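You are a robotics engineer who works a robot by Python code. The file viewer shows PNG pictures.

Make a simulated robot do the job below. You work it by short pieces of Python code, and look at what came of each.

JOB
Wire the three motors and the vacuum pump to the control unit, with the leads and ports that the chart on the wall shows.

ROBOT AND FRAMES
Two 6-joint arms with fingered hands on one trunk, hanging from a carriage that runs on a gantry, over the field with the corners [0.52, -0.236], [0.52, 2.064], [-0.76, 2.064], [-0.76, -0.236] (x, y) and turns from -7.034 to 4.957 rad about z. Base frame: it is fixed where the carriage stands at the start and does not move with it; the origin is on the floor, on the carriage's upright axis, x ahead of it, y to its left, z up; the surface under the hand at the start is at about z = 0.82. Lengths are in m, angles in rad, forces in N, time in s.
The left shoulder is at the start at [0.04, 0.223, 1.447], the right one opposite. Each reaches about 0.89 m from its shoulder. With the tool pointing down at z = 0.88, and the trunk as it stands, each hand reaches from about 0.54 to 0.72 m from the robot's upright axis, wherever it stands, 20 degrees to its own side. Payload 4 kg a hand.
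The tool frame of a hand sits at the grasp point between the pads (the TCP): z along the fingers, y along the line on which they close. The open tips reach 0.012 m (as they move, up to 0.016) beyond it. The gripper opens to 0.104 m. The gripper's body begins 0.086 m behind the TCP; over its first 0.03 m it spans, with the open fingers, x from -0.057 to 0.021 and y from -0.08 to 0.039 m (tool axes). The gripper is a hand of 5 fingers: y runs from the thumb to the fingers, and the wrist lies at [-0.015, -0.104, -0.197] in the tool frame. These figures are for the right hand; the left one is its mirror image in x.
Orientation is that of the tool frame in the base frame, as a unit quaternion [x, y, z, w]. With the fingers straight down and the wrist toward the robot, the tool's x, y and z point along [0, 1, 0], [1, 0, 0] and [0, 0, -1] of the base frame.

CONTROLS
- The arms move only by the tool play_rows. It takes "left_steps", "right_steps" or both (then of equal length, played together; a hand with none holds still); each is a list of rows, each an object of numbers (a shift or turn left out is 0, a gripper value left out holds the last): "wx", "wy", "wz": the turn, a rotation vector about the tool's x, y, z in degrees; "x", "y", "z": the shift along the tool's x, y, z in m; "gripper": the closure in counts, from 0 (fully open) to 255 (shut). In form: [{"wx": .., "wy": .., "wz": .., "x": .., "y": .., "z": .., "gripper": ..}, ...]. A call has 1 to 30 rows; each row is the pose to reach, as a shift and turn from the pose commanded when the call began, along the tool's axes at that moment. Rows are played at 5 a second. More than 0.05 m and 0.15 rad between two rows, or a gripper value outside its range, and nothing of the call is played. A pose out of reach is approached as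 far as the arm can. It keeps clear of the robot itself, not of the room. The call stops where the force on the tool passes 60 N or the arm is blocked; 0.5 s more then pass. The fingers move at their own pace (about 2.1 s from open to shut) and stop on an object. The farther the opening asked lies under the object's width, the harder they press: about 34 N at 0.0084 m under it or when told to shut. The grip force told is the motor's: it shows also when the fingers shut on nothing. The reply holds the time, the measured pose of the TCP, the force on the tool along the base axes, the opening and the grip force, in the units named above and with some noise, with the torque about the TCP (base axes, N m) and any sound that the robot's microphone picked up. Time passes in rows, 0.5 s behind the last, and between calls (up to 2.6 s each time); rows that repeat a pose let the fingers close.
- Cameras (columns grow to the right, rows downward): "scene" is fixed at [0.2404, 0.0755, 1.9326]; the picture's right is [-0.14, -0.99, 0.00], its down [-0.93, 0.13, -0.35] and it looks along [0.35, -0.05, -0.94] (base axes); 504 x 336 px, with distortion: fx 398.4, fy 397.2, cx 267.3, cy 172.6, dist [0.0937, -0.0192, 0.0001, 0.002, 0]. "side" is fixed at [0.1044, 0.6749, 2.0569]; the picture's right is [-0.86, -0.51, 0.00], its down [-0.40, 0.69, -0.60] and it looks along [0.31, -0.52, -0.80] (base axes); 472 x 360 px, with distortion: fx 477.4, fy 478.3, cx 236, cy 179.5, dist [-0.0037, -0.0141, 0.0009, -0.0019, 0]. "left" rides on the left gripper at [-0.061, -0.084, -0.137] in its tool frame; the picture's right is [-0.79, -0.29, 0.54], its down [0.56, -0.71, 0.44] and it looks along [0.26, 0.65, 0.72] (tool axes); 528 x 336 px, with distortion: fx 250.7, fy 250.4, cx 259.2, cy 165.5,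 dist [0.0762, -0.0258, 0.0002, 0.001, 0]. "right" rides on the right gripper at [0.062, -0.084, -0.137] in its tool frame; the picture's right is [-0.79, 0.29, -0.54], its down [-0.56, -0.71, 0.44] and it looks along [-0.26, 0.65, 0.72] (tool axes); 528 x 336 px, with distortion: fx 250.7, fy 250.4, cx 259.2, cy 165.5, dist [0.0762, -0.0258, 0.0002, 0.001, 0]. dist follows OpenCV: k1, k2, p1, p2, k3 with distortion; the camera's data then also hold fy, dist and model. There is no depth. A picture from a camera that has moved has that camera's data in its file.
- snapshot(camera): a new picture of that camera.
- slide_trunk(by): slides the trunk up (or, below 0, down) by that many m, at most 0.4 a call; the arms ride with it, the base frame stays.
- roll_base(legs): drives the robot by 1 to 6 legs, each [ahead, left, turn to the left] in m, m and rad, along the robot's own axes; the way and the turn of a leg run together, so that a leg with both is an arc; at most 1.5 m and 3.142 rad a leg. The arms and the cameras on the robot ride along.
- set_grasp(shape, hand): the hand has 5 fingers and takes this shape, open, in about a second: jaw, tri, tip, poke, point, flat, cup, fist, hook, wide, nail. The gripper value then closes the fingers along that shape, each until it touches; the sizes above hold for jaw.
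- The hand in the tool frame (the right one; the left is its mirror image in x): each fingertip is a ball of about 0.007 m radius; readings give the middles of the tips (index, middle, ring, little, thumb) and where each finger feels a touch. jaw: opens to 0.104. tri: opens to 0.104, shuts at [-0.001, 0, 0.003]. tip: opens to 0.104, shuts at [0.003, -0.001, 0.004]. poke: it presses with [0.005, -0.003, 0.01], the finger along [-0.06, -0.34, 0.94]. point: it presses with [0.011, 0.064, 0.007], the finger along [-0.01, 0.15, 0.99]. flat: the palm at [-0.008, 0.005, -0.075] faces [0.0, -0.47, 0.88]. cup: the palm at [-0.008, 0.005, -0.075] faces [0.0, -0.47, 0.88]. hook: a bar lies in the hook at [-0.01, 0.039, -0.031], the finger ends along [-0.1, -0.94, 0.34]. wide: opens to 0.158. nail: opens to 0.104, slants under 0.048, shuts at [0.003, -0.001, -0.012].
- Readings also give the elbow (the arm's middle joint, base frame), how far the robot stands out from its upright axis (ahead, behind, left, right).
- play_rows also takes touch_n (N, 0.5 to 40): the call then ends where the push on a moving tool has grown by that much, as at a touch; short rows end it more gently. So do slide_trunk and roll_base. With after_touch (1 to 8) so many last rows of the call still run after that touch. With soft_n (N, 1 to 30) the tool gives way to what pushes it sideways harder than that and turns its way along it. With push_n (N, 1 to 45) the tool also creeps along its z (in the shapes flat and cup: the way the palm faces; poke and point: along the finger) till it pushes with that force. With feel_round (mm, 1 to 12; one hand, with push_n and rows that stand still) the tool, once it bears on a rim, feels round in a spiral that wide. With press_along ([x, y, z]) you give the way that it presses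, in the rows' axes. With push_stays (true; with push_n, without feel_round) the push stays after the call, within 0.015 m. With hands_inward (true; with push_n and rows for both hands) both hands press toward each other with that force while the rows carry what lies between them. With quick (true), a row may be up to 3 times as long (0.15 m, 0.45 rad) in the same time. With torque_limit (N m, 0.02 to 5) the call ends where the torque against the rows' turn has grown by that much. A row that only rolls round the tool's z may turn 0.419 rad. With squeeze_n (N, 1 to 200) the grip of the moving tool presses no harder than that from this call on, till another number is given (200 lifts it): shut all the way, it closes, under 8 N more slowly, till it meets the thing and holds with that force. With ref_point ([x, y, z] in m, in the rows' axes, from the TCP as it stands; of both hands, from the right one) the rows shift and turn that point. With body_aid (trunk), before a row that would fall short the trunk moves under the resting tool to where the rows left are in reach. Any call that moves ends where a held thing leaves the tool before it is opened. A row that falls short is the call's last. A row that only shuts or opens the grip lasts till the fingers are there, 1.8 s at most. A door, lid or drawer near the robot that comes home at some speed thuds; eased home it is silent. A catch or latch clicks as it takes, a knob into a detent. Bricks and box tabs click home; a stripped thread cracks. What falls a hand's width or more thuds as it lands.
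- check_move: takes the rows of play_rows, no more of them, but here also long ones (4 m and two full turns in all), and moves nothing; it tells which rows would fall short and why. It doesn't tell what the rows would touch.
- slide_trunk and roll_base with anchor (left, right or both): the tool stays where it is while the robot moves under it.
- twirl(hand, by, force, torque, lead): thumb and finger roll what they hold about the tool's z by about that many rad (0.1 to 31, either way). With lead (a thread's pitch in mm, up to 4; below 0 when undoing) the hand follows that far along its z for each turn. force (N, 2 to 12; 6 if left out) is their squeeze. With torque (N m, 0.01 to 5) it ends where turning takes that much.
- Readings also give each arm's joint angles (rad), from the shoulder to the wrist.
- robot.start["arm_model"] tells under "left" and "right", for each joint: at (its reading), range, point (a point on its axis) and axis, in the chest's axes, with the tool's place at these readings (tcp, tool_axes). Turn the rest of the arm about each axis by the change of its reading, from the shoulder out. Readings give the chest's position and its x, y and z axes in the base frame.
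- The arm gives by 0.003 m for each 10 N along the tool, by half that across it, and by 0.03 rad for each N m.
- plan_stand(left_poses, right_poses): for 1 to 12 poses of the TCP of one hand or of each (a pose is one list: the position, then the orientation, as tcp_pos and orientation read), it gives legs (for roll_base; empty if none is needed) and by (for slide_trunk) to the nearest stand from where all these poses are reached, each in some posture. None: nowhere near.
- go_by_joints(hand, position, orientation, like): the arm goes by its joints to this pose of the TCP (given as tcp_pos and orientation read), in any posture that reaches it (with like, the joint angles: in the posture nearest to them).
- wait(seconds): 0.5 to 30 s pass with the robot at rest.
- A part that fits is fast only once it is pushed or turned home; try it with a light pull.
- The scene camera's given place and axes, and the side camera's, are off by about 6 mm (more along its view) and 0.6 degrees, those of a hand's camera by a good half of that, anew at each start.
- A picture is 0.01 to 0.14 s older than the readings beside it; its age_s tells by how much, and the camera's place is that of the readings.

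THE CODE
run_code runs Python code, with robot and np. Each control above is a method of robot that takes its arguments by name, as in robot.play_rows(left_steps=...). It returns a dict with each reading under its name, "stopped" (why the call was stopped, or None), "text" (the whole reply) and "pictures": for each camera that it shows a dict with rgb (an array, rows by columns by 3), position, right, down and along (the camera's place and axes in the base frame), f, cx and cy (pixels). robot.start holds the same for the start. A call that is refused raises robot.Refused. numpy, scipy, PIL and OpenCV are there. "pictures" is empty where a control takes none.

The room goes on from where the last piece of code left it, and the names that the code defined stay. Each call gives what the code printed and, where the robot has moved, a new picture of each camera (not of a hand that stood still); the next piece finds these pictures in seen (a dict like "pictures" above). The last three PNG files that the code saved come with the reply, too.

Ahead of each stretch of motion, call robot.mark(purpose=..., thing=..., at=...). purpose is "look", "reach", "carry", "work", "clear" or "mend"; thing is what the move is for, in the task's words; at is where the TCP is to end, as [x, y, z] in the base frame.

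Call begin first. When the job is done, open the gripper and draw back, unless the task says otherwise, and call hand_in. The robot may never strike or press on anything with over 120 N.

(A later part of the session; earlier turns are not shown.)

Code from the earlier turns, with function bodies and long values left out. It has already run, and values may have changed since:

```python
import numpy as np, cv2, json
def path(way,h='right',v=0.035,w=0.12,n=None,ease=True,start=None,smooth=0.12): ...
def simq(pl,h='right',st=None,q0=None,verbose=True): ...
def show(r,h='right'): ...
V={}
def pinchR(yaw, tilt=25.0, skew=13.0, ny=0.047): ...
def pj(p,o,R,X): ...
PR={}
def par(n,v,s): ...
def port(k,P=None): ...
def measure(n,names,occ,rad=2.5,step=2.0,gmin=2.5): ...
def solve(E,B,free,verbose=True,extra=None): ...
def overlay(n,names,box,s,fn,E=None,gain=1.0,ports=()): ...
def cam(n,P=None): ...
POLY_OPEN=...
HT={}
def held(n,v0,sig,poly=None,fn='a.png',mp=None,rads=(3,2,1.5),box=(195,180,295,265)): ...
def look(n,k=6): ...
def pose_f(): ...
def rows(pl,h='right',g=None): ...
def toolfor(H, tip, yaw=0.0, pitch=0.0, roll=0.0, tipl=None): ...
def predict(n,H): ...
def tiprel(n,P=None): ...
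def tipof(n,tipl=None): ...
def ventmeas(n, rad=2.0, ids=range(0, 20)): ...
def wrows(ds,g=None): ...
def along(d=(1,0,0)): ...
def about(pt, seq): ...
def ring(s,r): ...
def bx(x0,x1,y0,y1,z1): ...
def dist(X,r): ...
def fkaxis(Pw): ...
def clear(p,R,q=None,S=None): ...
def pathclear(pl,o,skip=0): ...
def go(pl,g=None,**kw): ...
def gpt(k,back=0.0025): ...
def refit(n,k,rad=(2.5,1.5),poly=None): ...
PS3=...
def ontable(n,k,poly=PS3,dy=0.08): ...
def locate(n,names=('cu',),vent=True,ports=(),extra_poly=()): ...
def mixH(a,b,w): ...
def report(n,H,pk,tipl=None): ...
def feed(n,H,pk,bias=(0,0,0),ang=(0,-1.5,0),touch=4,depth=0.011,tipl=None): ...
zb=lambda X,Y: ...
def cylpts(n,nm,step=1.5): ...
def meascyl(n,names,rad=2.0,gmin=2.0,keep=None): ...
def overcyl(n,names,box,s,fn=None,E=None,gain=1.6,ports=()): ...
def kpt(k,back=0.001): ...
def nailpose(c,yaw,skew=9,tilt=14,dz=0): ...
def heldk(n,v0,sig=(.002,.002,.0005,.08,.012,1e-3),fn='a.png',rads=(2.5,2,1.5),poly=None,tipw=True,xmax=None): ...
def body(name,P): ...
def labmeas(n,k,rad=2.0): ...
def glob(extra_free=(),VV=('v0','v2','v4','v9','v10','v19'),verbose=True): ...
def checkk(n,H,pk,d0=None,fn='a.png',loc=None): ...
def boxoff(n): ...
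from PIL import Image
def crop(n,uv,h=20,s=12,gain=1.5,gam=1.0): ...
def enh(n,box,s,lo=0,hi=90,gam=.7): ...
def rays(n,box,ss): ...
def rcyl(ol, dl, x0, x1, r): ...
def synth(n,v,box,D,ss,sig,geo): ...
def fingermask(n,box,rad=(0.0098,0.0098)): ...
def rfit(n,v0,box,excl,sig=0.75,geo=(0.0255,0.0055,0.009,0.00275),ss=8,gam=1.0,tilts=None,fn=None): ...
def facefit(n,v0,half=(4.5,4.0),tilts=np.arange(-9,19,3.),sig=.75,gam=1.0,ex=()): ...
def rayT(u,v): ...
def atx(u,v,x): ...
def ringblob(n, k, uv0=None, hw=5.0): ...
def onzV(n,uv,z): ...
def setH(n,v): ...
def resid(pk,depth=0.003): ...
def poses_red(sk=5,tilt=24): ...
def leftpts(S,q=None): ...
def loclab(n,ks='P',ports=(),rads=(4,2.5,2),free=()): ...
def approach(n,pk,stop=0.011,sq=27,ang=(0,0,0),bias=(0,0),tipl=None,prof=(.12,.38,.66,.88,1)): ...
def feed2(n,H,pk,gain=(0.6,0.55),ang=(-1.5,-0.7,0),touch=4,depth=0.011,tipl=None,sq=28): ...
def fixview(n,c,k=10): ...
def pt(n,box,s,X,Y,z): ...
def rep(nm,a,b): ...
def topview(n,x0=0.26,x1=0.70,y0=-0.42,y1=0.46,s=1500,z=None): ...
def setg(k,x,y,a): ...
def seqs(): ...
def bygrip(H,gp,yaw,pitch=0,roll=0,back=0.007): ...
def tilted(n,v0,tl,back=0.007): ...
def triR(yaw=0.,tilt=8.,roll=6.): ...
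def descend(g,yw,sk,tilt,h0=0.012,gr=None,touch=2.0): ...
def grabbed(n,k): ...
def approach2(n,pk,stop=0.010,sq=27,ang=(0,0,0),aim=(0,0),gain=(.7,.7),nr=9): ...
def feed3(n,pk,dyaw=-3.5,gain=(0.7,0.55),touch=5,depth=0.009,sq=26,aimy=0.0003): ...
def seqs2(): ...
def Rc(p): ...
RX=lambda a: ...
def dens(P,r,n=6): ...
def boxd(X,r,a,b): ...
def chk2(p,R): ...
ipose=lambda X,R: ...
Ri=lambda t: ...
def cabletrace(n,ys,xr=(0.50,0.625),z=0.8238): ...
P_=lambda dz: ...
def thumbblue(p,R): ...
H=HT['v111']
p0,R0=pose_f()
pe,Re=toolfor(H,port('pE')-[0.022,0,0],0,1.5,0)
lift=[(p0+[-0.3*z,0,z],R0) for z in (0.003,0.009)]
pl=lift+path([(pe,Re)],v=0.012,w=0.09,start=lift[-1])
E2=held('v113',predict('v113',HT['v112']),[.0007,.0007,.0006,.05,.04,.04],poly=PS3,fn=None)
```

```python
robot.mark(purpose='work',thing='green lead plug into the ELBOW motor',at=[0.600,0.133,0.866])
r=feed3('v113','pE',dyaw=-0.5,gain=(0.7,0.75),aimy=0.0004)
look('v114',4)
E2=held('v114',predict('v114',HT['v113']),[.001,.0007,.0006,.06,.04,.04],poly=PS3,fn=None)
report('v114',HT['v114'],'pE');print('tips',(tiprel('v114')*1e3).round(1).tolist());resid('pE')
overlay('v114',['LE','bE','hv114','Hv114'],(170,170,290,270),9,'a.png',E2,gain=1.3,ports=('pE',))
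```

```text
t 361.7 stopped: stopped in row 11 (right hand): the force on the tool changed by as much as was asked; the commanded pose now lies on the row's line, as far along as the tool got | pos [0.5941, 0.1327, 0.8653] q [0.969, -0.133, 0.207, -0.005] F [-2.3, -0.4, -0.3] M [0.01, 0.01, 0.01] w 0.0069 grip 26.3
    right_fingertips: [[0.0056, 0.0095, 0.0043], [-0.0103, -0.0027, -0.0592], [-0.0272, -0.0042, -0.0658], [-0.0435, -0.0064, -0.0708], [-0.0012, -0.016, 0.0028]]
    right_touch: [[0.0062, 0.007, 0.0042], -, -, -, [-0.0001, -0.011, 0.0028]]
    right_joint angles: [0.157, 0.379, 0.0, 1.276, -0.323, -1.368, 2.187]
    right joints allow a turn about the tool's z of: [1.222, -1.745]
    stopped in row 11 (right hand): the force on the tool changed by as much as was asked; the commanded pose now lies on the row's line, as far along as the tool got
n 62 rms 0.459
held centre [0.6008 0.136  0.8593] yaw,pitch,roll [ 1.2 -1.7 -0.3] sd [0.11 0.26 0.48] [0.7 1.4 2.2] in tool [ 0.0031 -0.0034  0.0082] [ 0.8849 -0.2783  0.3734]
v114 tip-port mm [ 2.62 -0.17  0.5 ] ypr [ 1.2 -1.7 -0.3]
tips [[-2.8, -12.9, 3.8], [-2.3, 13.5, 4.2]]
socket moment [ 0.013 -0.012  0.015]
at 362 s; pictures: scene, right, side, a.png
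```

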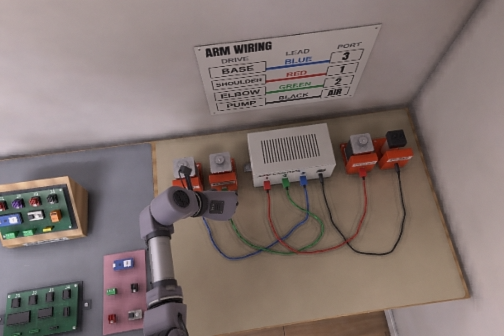

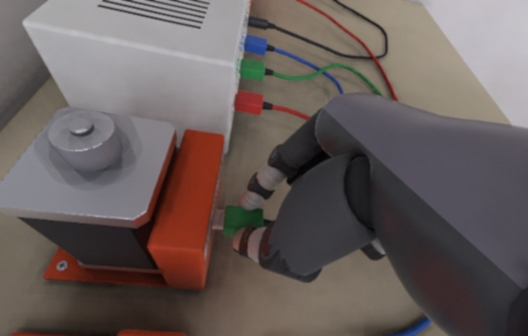

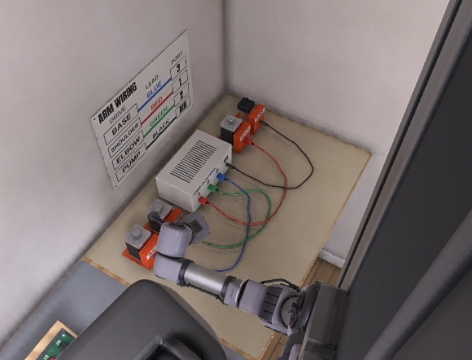

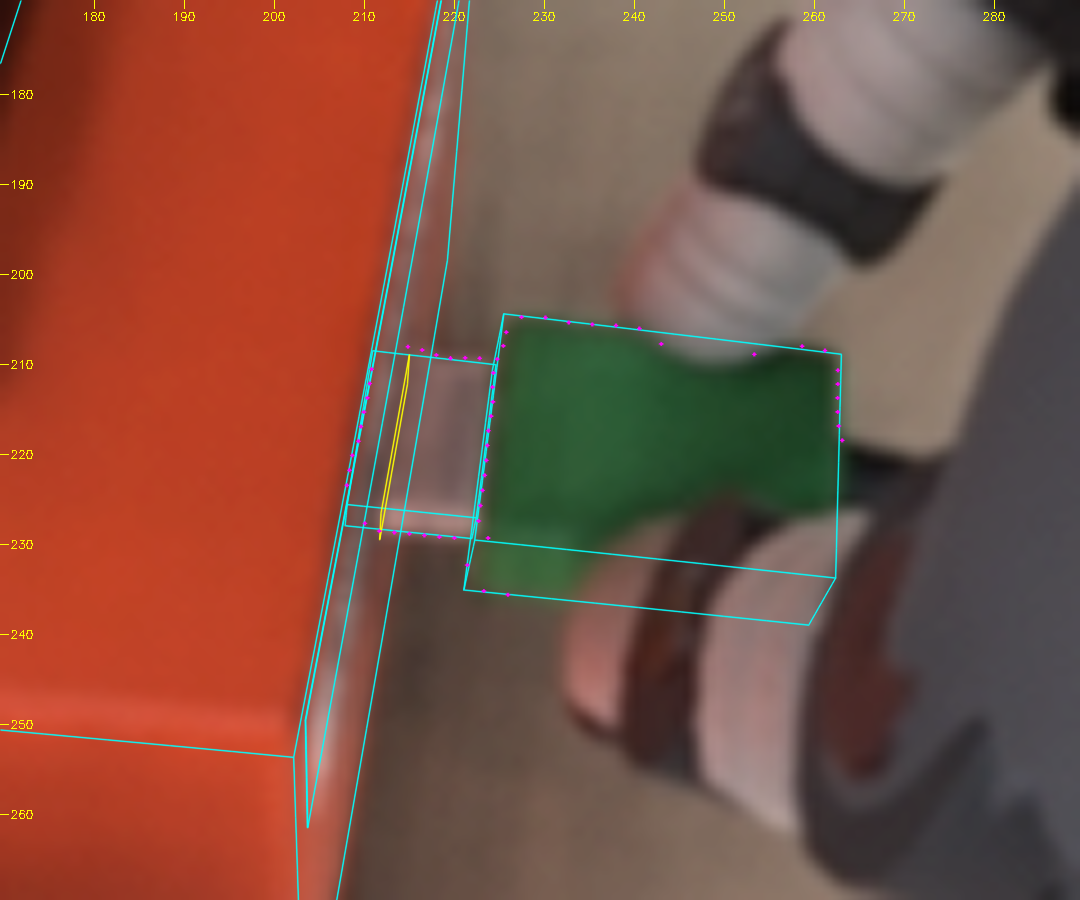

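```python
d=np.array([1,0.19,0.05]);d/=np.linalg.norm(d)
r=show(robot.play_rows(right_steps=[{}]*8,push_n=17,press_along=along(d),squeeze_n=28))
look('v115',4)
E2=held('v115',predict('v115',HT['v114']),[.0015,.001,.0008,.08,.05,.04],poly=PS3,fn=None)
report('v115',HT['v115'],'pE');print('tips',(tiprel('v115')*1e3).round(1).tolist());resid('pE')
overlay('v115',['LE','bE','hv115','Hv115'],(170,170,290,270),9,'a.png',E2,gain=1.5,ports=('pE',))
```

```text
t 363.7 stopped: None | pos [0.6013, 0.1321, 0.8647] q [0.97, -0.135, 0.203, -0.003] F [-10.2, -2.8, 1.9] M [-0.02, 0.01, -0.07] w 0.0072 grip 27.6
    right_mean force: [-9.57, -2.43, 1.15]
    right_fingertips: [[0.0054, 0.0096, 0.0052], [-0.0107, -0.0018, -0.0589], [-0.0272, -0.0042, -0.0658], [-0.0435, -0.0064, -0.0708], [-0.0011, -0.0145, 0.0018]]
    right_touch: [[0.0055, 0.0065, 0.0047], -, -, -, [0.0, -0.0095, 0.0025]]
    right_joint angles: [0.199, 0.367, 0.0, 1.229, -0.337, -1.365, 2.18]
    right joints allow a turn about the tool's z of: [1.222, -1.571]
    heard: snap
n 32 rms 0.704
held centre [0.6077 0.1352 0.8596] yaw,pitch,roll [0.6 4.9 0.2] sd [0.16 0.39 0.71] [1.2 1.7 2.2] in tool [ 0.0016 -0.0015  0.0077] [ 0.8409 -0.2649  0.4719]
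v115 tip-port mm [ 9.51 -1.25 -1.82] ypr [0.6 4.9 0.2]
tips [[-0.9, -11.5, 3.1], [-1.6, 13.6, 4.9]]
socket moment [-0.007 -0.027 -0.04 ]
at 364 s; pictures: scene, right, side, a.png
```

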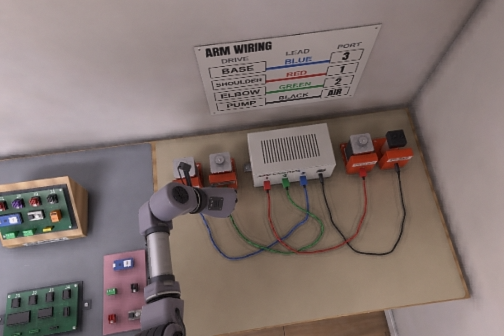

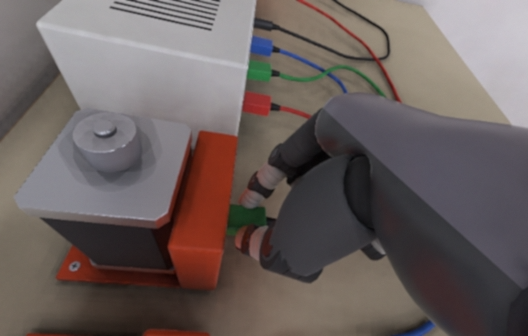

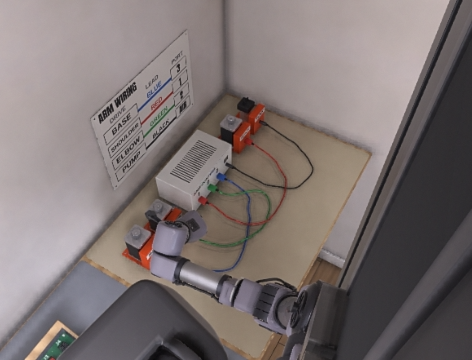

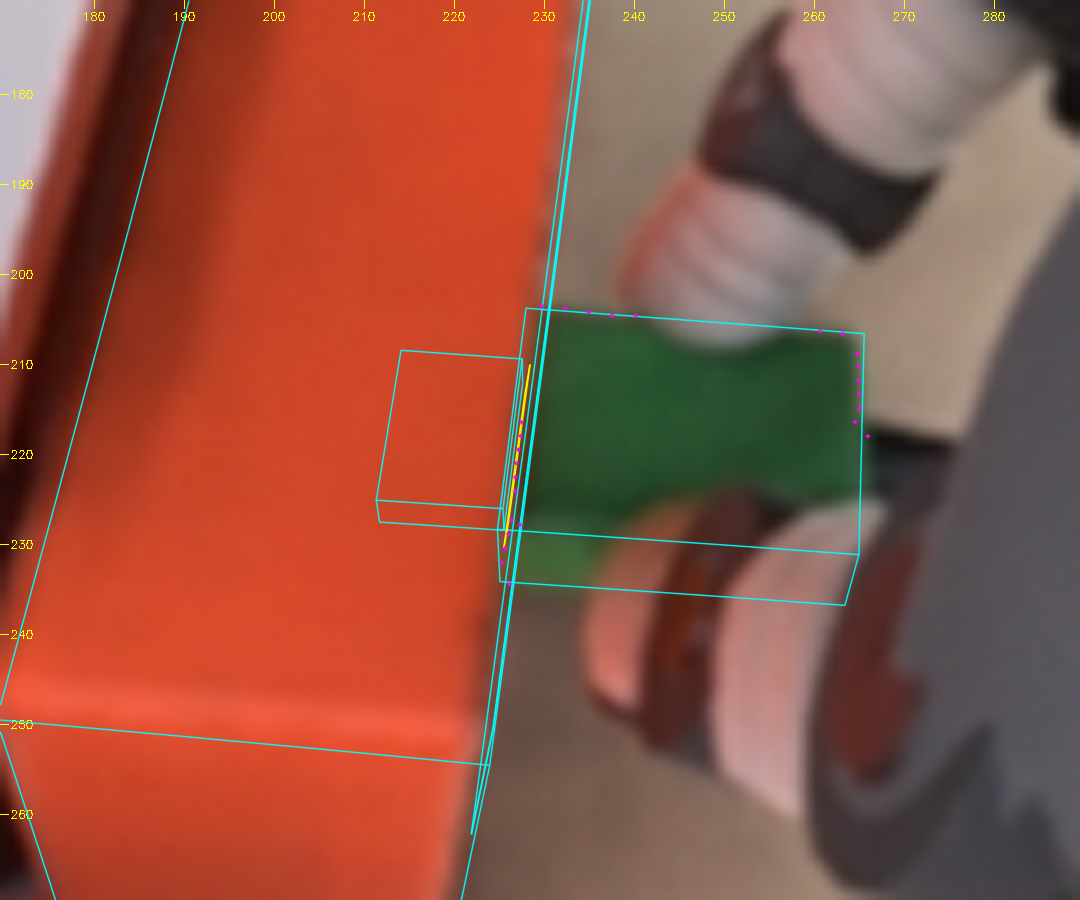

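```python
robot.mark(purpose='work',thing='light pull on the green plug in ELBOW',at=[0.598,0.133,0.865])
r=show(robot.play_rows(right_steps=[{}]*6,push_n=2.5,press_along=along(-d),squeeze_n=28))
look('v116',4)
E2=held('v116',predict('v116',HT['v114']),[.0015,.001,.0008,.08,.05,.04],poly=PS3,fn=None)
report('v116',HT['v116'],'pE');resid('pE')
overlay('v116',['LE','bE','hv116','Hv116'],(170,170,290,270),9,'a.png',E2,gain=1.5,ports=('pE',))
```

```text
t 365.2 stopped: None | pos [0.5991, 0.135, 0.8661] q [0.969, -0.132, 0.207, -0.006] F [4.9, -0.3, -2.5] M [-0.05, 0.03, 0.04] w 0.007 grip 27.8
    right_mean force: [1.43, -0.64, -1.89]
    right_fingertips: [[0.0054, 0.0096, 0.0052], [-0.0107, -0.0018, -0.0589], [-0.0272, -0.0042, -0.0658], [-0.0435, -0.0064, -0.0708], [0.0022, -0.0162, 0.0034]]
    right_touch: [[0.0056, 0.0074, 0.0041], -, -, -, [0.0023, -0.0107, 0.0029]]
    right_joint angles: [0.171, 0.374, 0.0, 1.26, -0.326, -1.361, 2.183]
    right joints allow a turn about the tool's z of: [1.222, -1.745]
n 42 rms 0.548
held centre [0.6076 0.1369 0.8593] yaw,pitch,roll [-1.4 -0.1  1.1] sd [0.15 0.37 0.69] [1.1 1.5 2.1] in tool [ 0.0044 -0.0029  0.0087] [ 0.8859 -0.2293  0.4032]
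v116 tip-port mm [ 9.47 -0.32 -0.17] ypr [-1.4 -0.1  1.1]
socket moment [-0.044 -0.007  0.057]
at 365 s; pictures: scene, side, a.png
```

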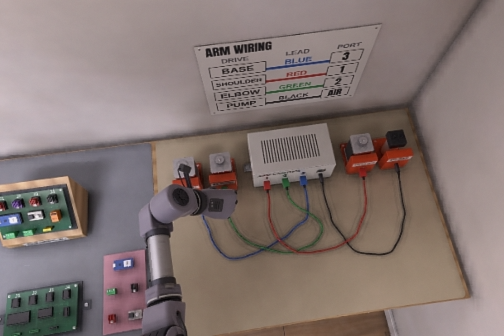

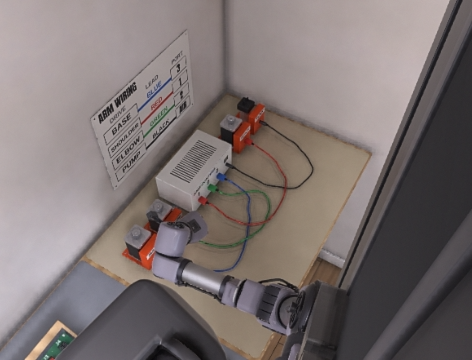

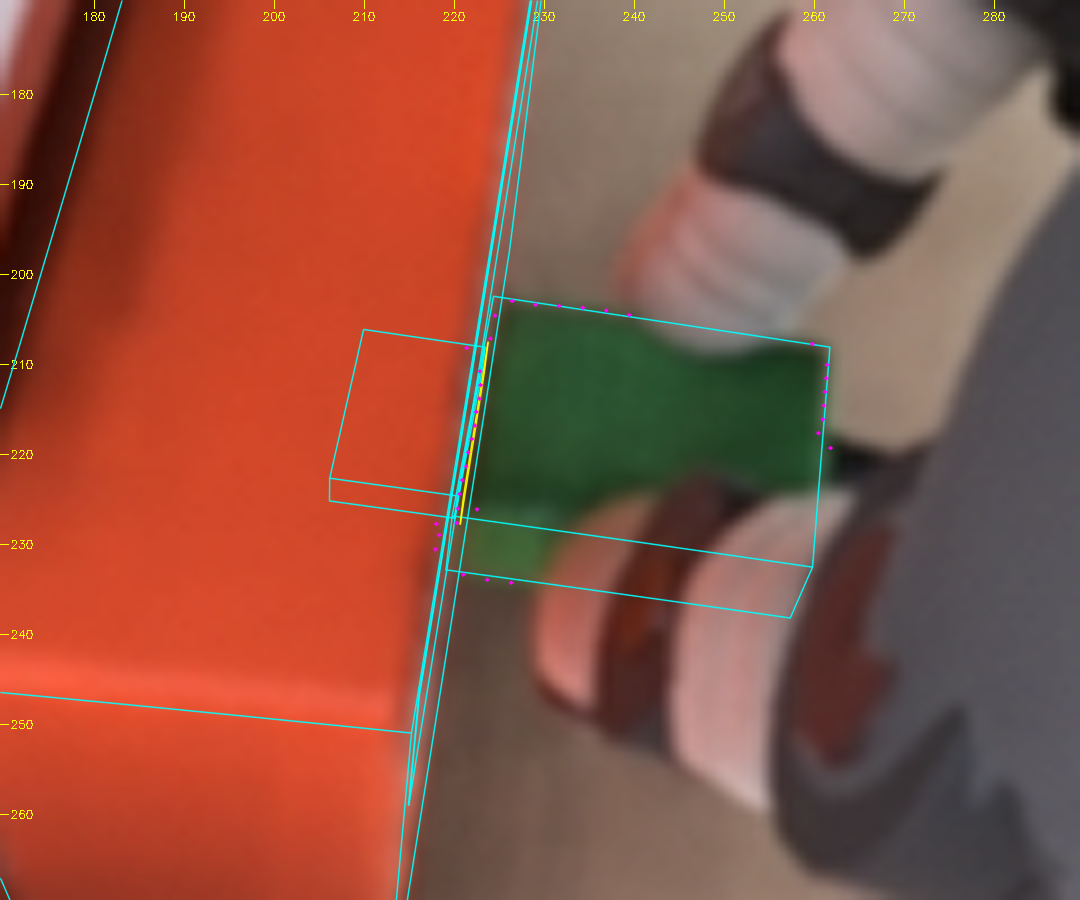

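```python
p0,R0=pose_f()
robot.mark(purpose='clear',thing='let go of the green plug and draw back',at=[0.555,0.195,0.925])
pl=path([(p0+[-0.008,0,0.035],R0),(np.array([0.555,0.195,0.925]),R0)],v=0.02,w=0.1,start=(p0,R0),smooth=0.1)
o=simq(pl);pathclear(pl,o)
rr=[{'gripper':160}]+rows(pl,g=160)
for a in rr[4:]: a['gripper']=100
print(robot.check_move(right_steps=rr)['text'].split('\n')[0])
r=show(robot.play_rows(right_steps=rr))
look('v117',6)
E=loclab('v117','BE',())
def seated(n,pk,poly=None):
    V[n]['poly']=POLY_OPEN if poly is None else poly
    v0=np.r_[port(pk)+[-0.013,0,0],0,0,0];par('h'+n,v0,[.003,.0005,.0004,.04,.02,.02])
    for rad in(3,2,1.5):
        E=measure(n,['h'+n],['h'+n],rad,step=1.5,gmin=1.5);solve(E,[],['h'+n],verbose=False)
    print(pk,'tip depth mm',((tipof(n)-port(pk))*1e3).round(1),'ypr',np.degrees(PR['h'+n][3:]).round(1),'pts',sum(len(e[2]) for e in E))
    u=pj(V[n],*cam(n),port(pk)[None])[0].astype(int);return overlay(n,['h'+n],(max(0,u[0]-20),max(0,min(u[1]-30,276)),max(0,u[0]-20)+70,max(0,min(u[1]-30,276))+60),8,None,E,gain=1.3)
ims=[seated('v117',k) for k in('pB','pE')]
Image.fromarray(np.hstack(ims)).save('a.png')
Image.fromarray(cv2.resize(V['v117']['rgb'],None,fx=2.4,fy=2.4,interpolation=cv2.INTER_CUBIC)).save('b.png')
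```

```text
right 8 rows; max err 0.0000 min margin 0.36 end q [ 0.05  0.3   1.66 -0.39 -1.64  2.13] joints min y 0.213 max x 0.541 min z 1.010 elbow [0.18 0.3  1.05] wrist [0.49 0.31 1.11]
clearance {'wrist': ('B', 0.089), 'cam': ('Bs', 0.086), 'thumb': ('E', 0.011), 'fing': ('E', 0.024), 'fore': ('B', 0.096)}
every row is in reach
t 369.3 stopped: None | pos [0.5531, 0.1957, 0.9252] q [0.969, -0.133, 0.208, -0.005] F [0.7, 0.0, -0.2] M [-0.03, 0.01, 0.01] w 0.0611 grip 0.0
    right_fingertips: [[0.0087, 0.0372, 0.0043], [-0.01, -0.0045, -0.0479], [-0.0258, -0.0068, -0.0558], [-0.0421, -0.0099, -0.0622], [0.0, -0.0398, 0.0033]]
    right_joint angles: [0.049, 0.295, 0.0, 1.662, -0.398, -1.648, 2.129]
    right joints allow a turn about the tool's z of: [0.698, -2.094]
v117 d [-0.  -0.1  0.   0.3 -0.3 -2.3] [] pts 59 []
pB tip depth mm [ 8.8 -0.9  0.5] ypr [-2.9 -1.6  1. ] pts 56
pE tip depth mm [ 9.1 -0.8  0.3] ypr [-1.4 -0.9  1.3] pts 56
at 369 s; pictures: scene, right, side, a.png, b.png
```

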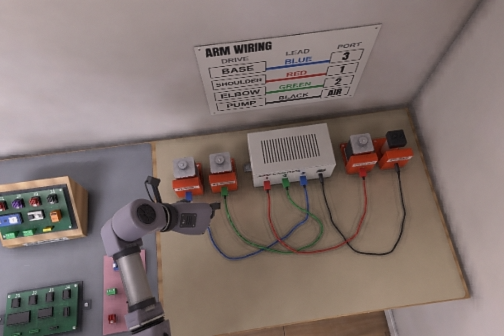

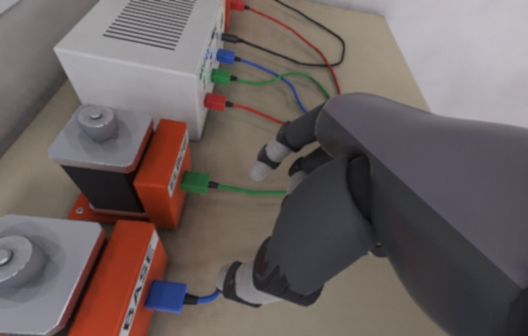

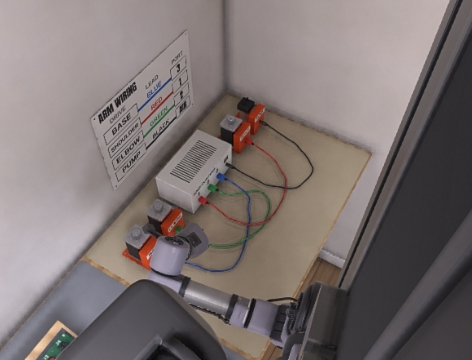

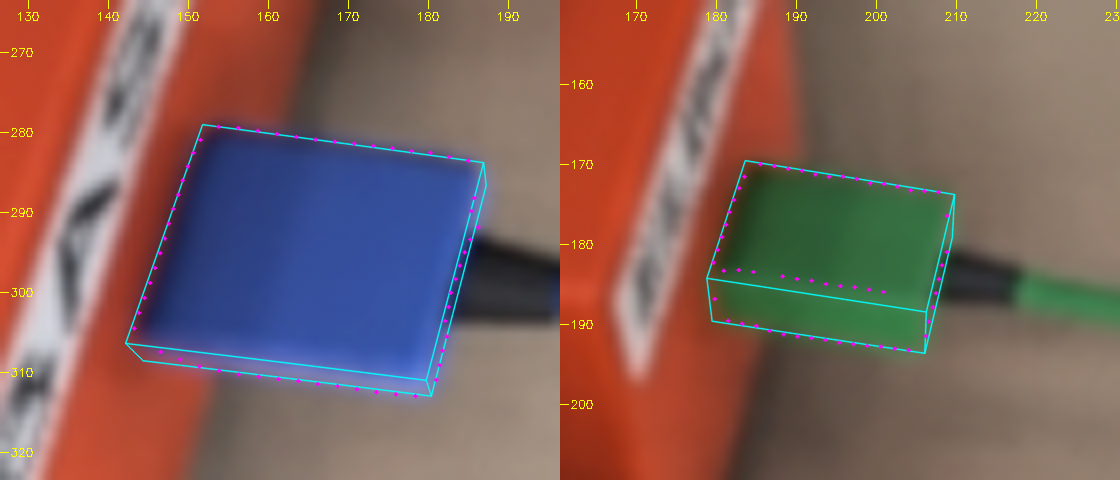

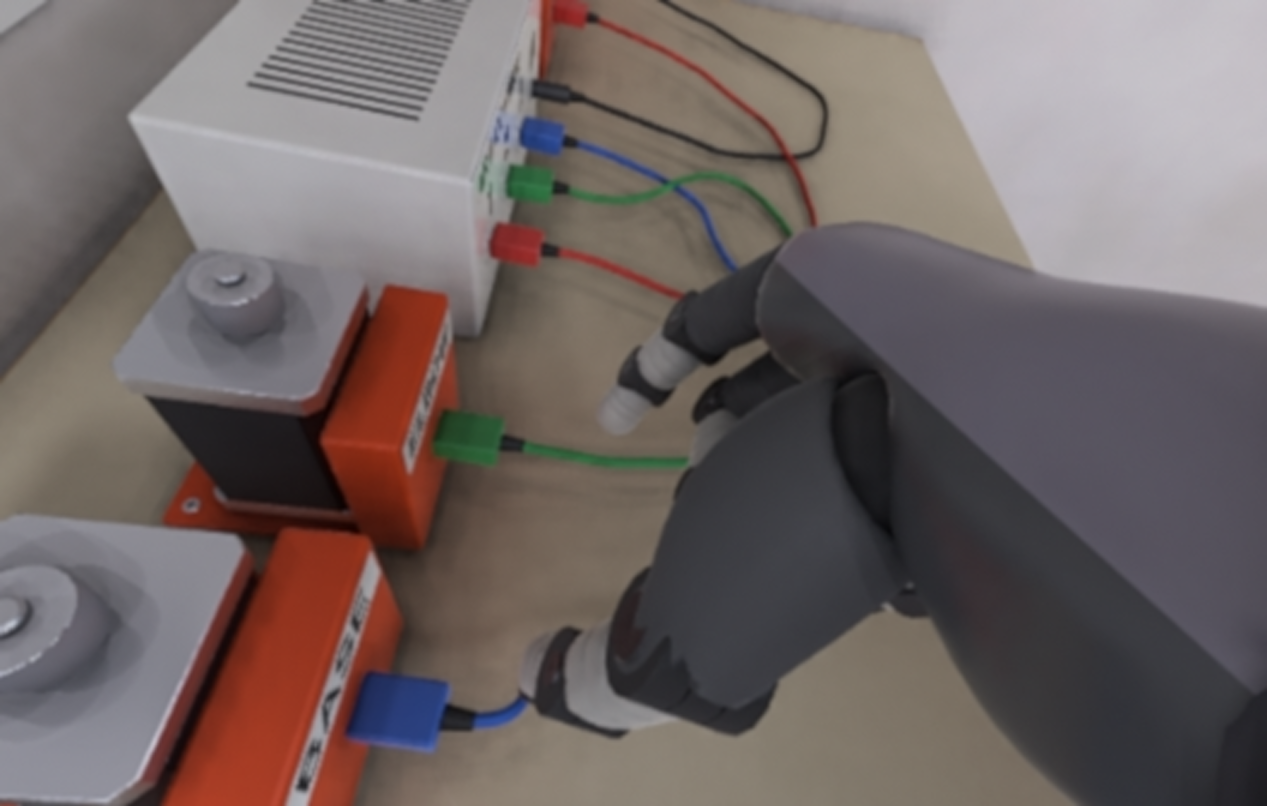

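```python
p0,R0=pose_f()
pf=np.array([0.47,0.23,0.975]);Rf=pinchR(12,38,11)
pl=path([(pf,Rf)],v=0.03,w=0.1,start=(p0,R0))
o=simq(pl);pathclear(pl,o)
robot.mark(purpose='clear',thing='draw the hand back from the finished wiring',at=[float(a) for a in pf])
r=go(pl,g=0)
look('v118',6);fixview('sc10','scene',8);fixview('sd6','side',8)
a0=robot.start['pictures']['scene']['rgb'];a1=V['sc10']['rgb']
Image.fromarray(cv2.resize(np.vstack([a0,a1]),None,fx=2.2,fy=2.2,interpolation=cv2.INTER_CUBIC)).save('a.png')
Image.fromarray(cv2.resize(V['v118']['rgb'],None,fx=2.4,fy=2.4,interpolation=cv2.INTER_CUBIC)).save('b.png')
Image.fromarray(cv2.resize(V['sd6']['rgb'][20:300,80:350],None,fx=4,fy=4,interpolation=cv2.INTER_CUBIC)).save('c.png')
```

```text
right 6 rows; max err 0.0000 min margin 0.36 end q [-0.43  0.32  2.15 -0.5  -1.37  2.16] joints min y 0.259 max x 0.485 min z 1.038 elbow [0.03 0.26 1.07] wrist [0.33 0.32 1.13]
clearance {'wrist': ('B', 0.169), 'cam': ('Bs', 0.165), 'thumb': ('B', 0.075), 'fing': ('E', 0.097), 'fore': ('wedge', 0.167)}
right 6 rows; max err 0.0000 min margin 0.36 end q [-0.43  0.32  2.15 -0.5  -1.37  2.16] joints min y 0.259 max x 0.485 min z 1.038 elbow [0.03 0.26 1.07] wrist [0.33 0.32 1.13]
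clearance {'wrist': ('B', 0.169), 'cam': ('Bs', 0.165), 'thumb': ('B', 0.075), 'fing': ('E', 0.097), 'fore': ('wedge', 0.167)}
t 371.0 stopped: None | pos [0.47, 0.2302, 0.9741] q [0.946, 0.017, 0.323, -0.031] F [-0.4, -0.4, -0.1] M [0.02, -0.01, 0.0] w 0.099 grip 0.1
    right_fingertips: [[0.0115, 0.0583, 0.0024], [-0.01, -0.0045, -0.0479], [-0.0258, -0.0068, -0.0558], [-0.0421, -0.0099, -0.0622], [-0.0003, -0.06, 0.0024]]
    right_joint angles: [-0.424, 0.326, 0.0, 2.147, -0.492, -1.372, 2.168]
    right joints allow a turn about the tool's z of: [0.873, -2.094]
at 371 s; pictures: scene, right, side, a.png, b.png, c.png
```

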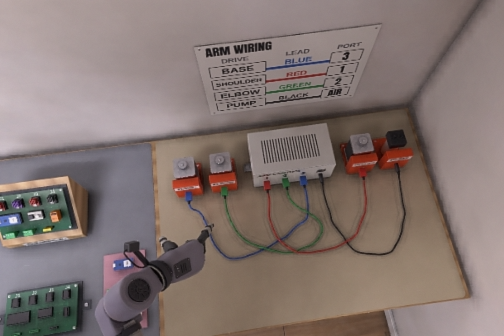

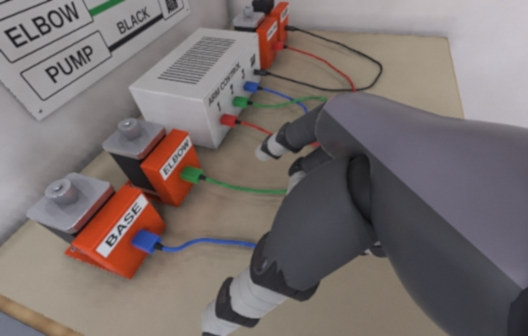

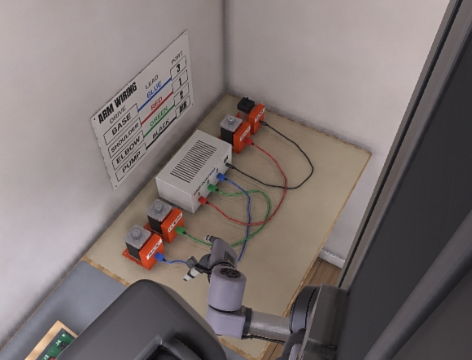

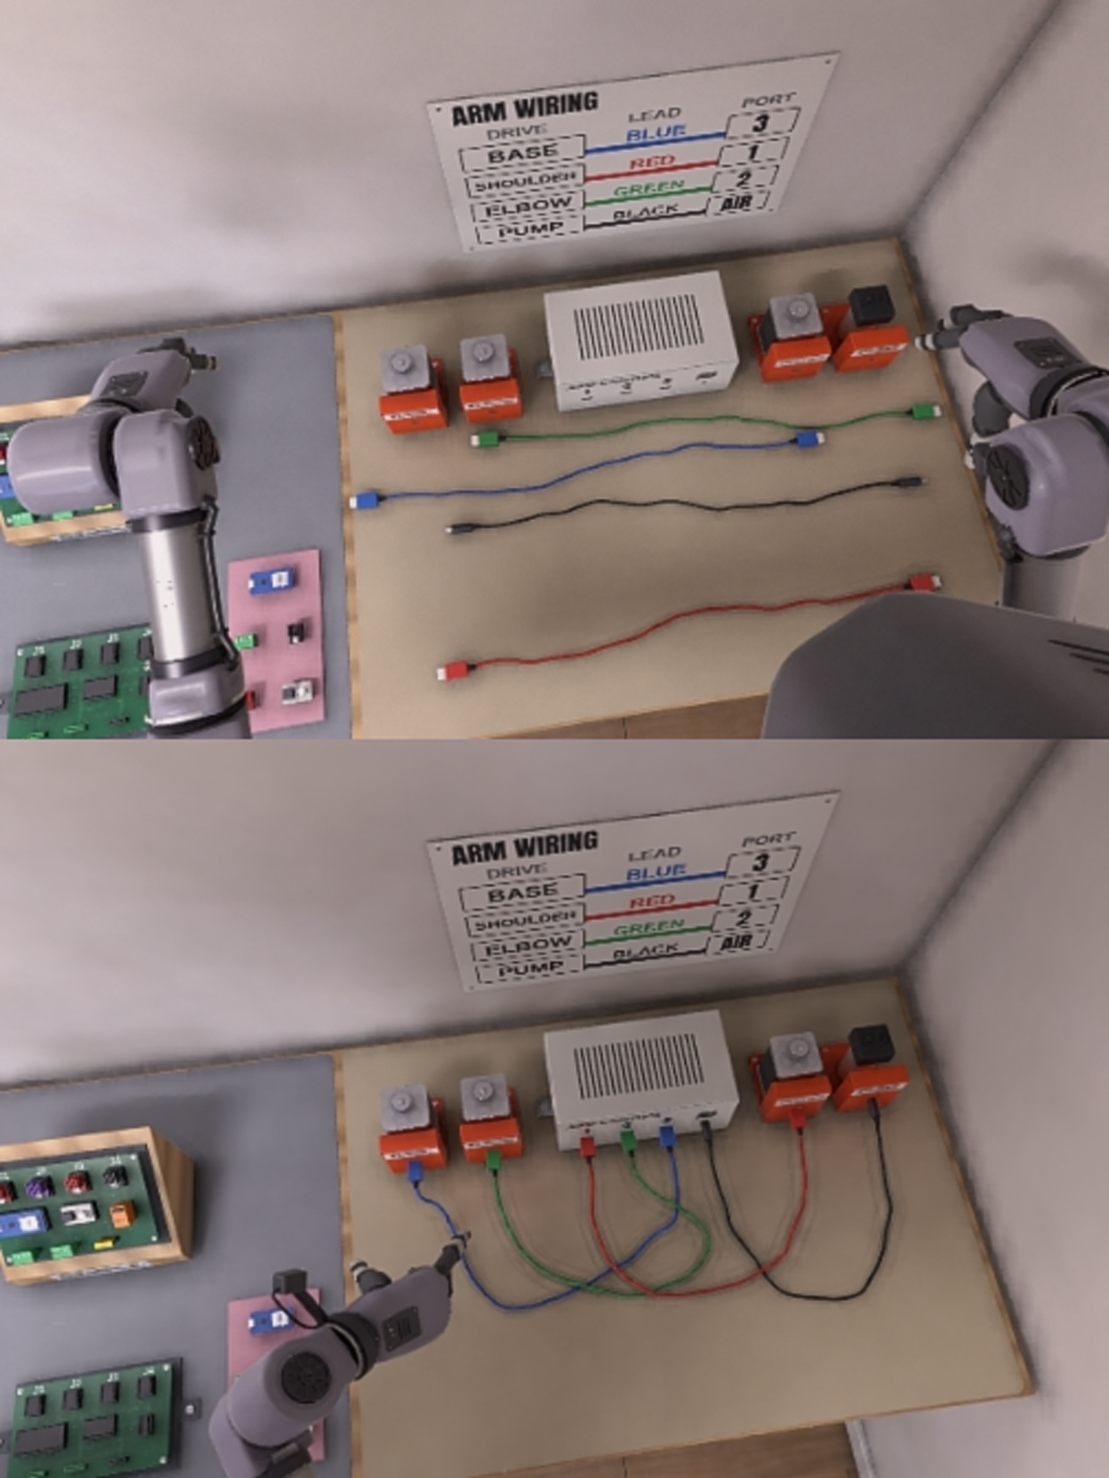

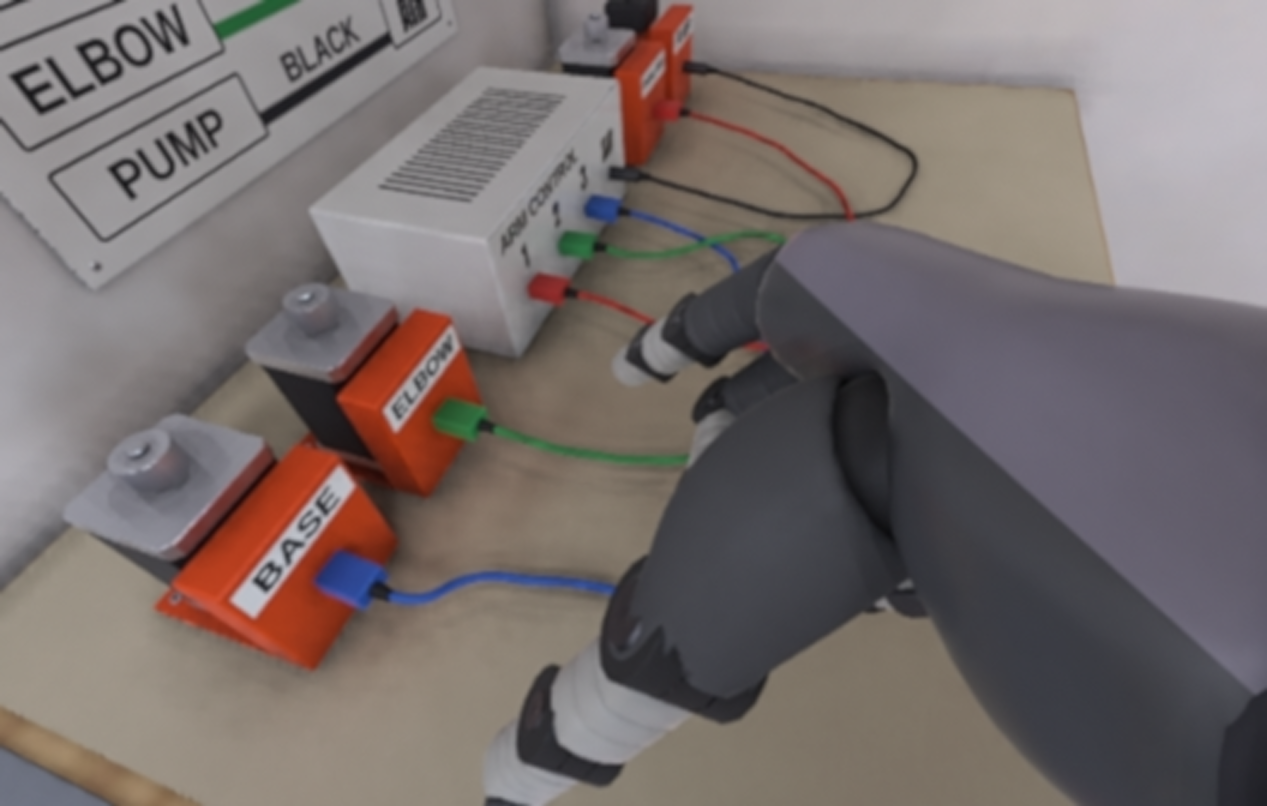

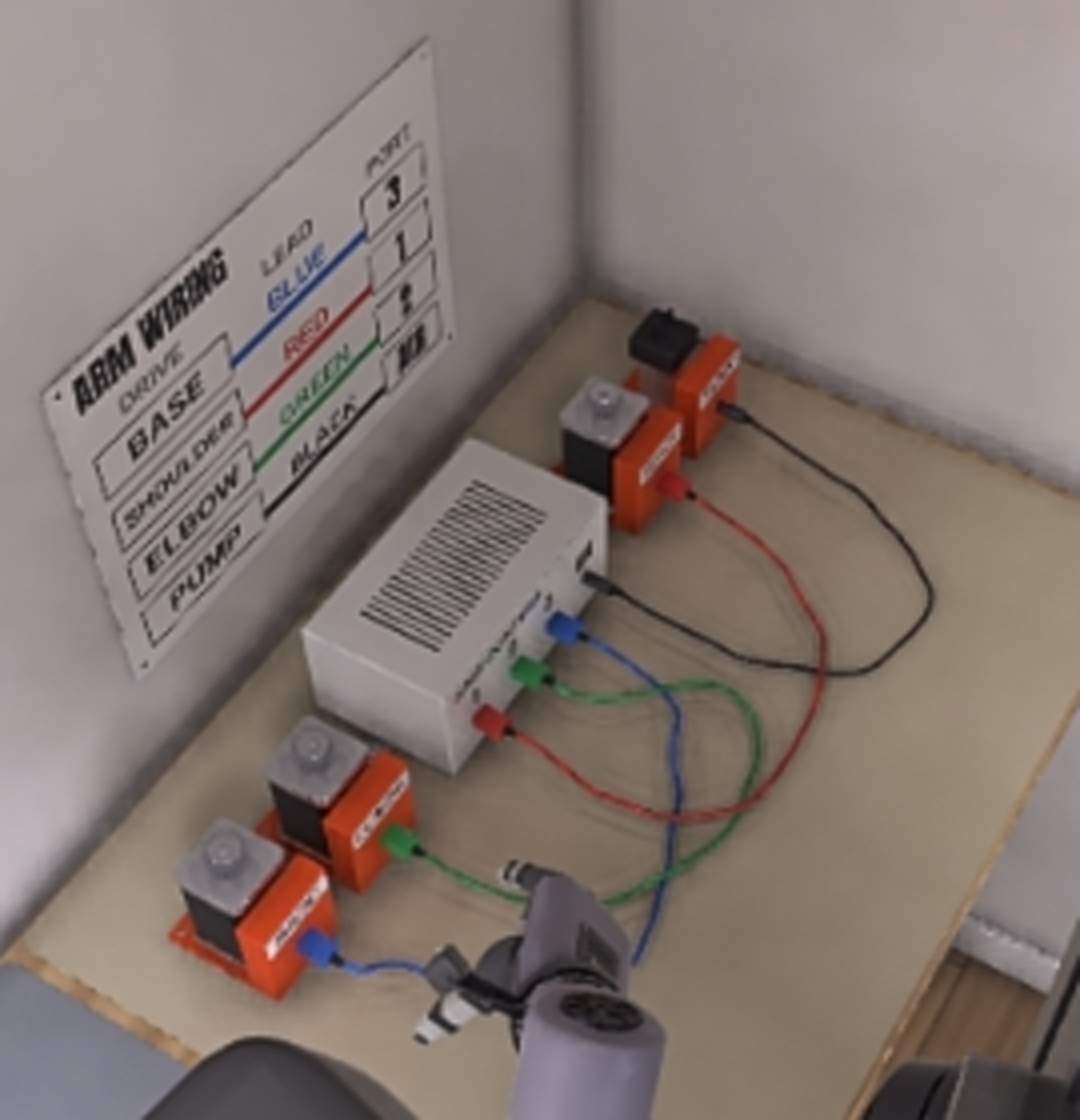

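```python
ims=[]
for k in('p1','p2','p3'): ims.append(seated('v113',k))
row1=np.hstack([cv2.resize(i,(400,343)) for i in ims])
ims=[]
for k in('p1','p2','p3'): ims.append(seated('v117',k))
row2=np.hstack([cv2.resize(i,(400,343)) for i in ims])
Image.fromarray(np.vstack([row1,row2])).save('a.png')
Image.fromarray(cv2.resize(V['v117']['rgb'][0:120,180:300],None,fx=8,fy=8,interpolation=cv2.INTER_CUBIC)).save('b.png')
Image.fromarray(cv2.resize(V['v118']['rgb'][0:135,205:325],None,fx=8,fy=8,interpolation=cv2.INTER_CUBIC)).save('c.png')
```

```text
p1 tip depth mm [ 7.6 -0.2  0.2] ypr [-0.8 -0.4 -1.1] pts 59
p2 tip depth mm [ 8.1 -0.3  0.9] ypr [ 1.3 -0.   0. ] pts 52
p3 tip depth mm [ 7.6 -0.4  0.4] ypr [-0.9 -0.8 -1.5] pts 49
p1 tip depth mm [ 7.7 -0.6  0.4] ypr [-0.7 -0.2 -0. ] pts 45
p2 tip depth mm [ 7.9 -0.5  0.8] ypr [1.5 0.3 0.5] pts 40
p3 tip depth mm [ 7.5 -0.7  0.5] ypr [-1.1 -0.4 -0.9] pts 35
at 371 s; pictures: a.png, b.png, c.png
```

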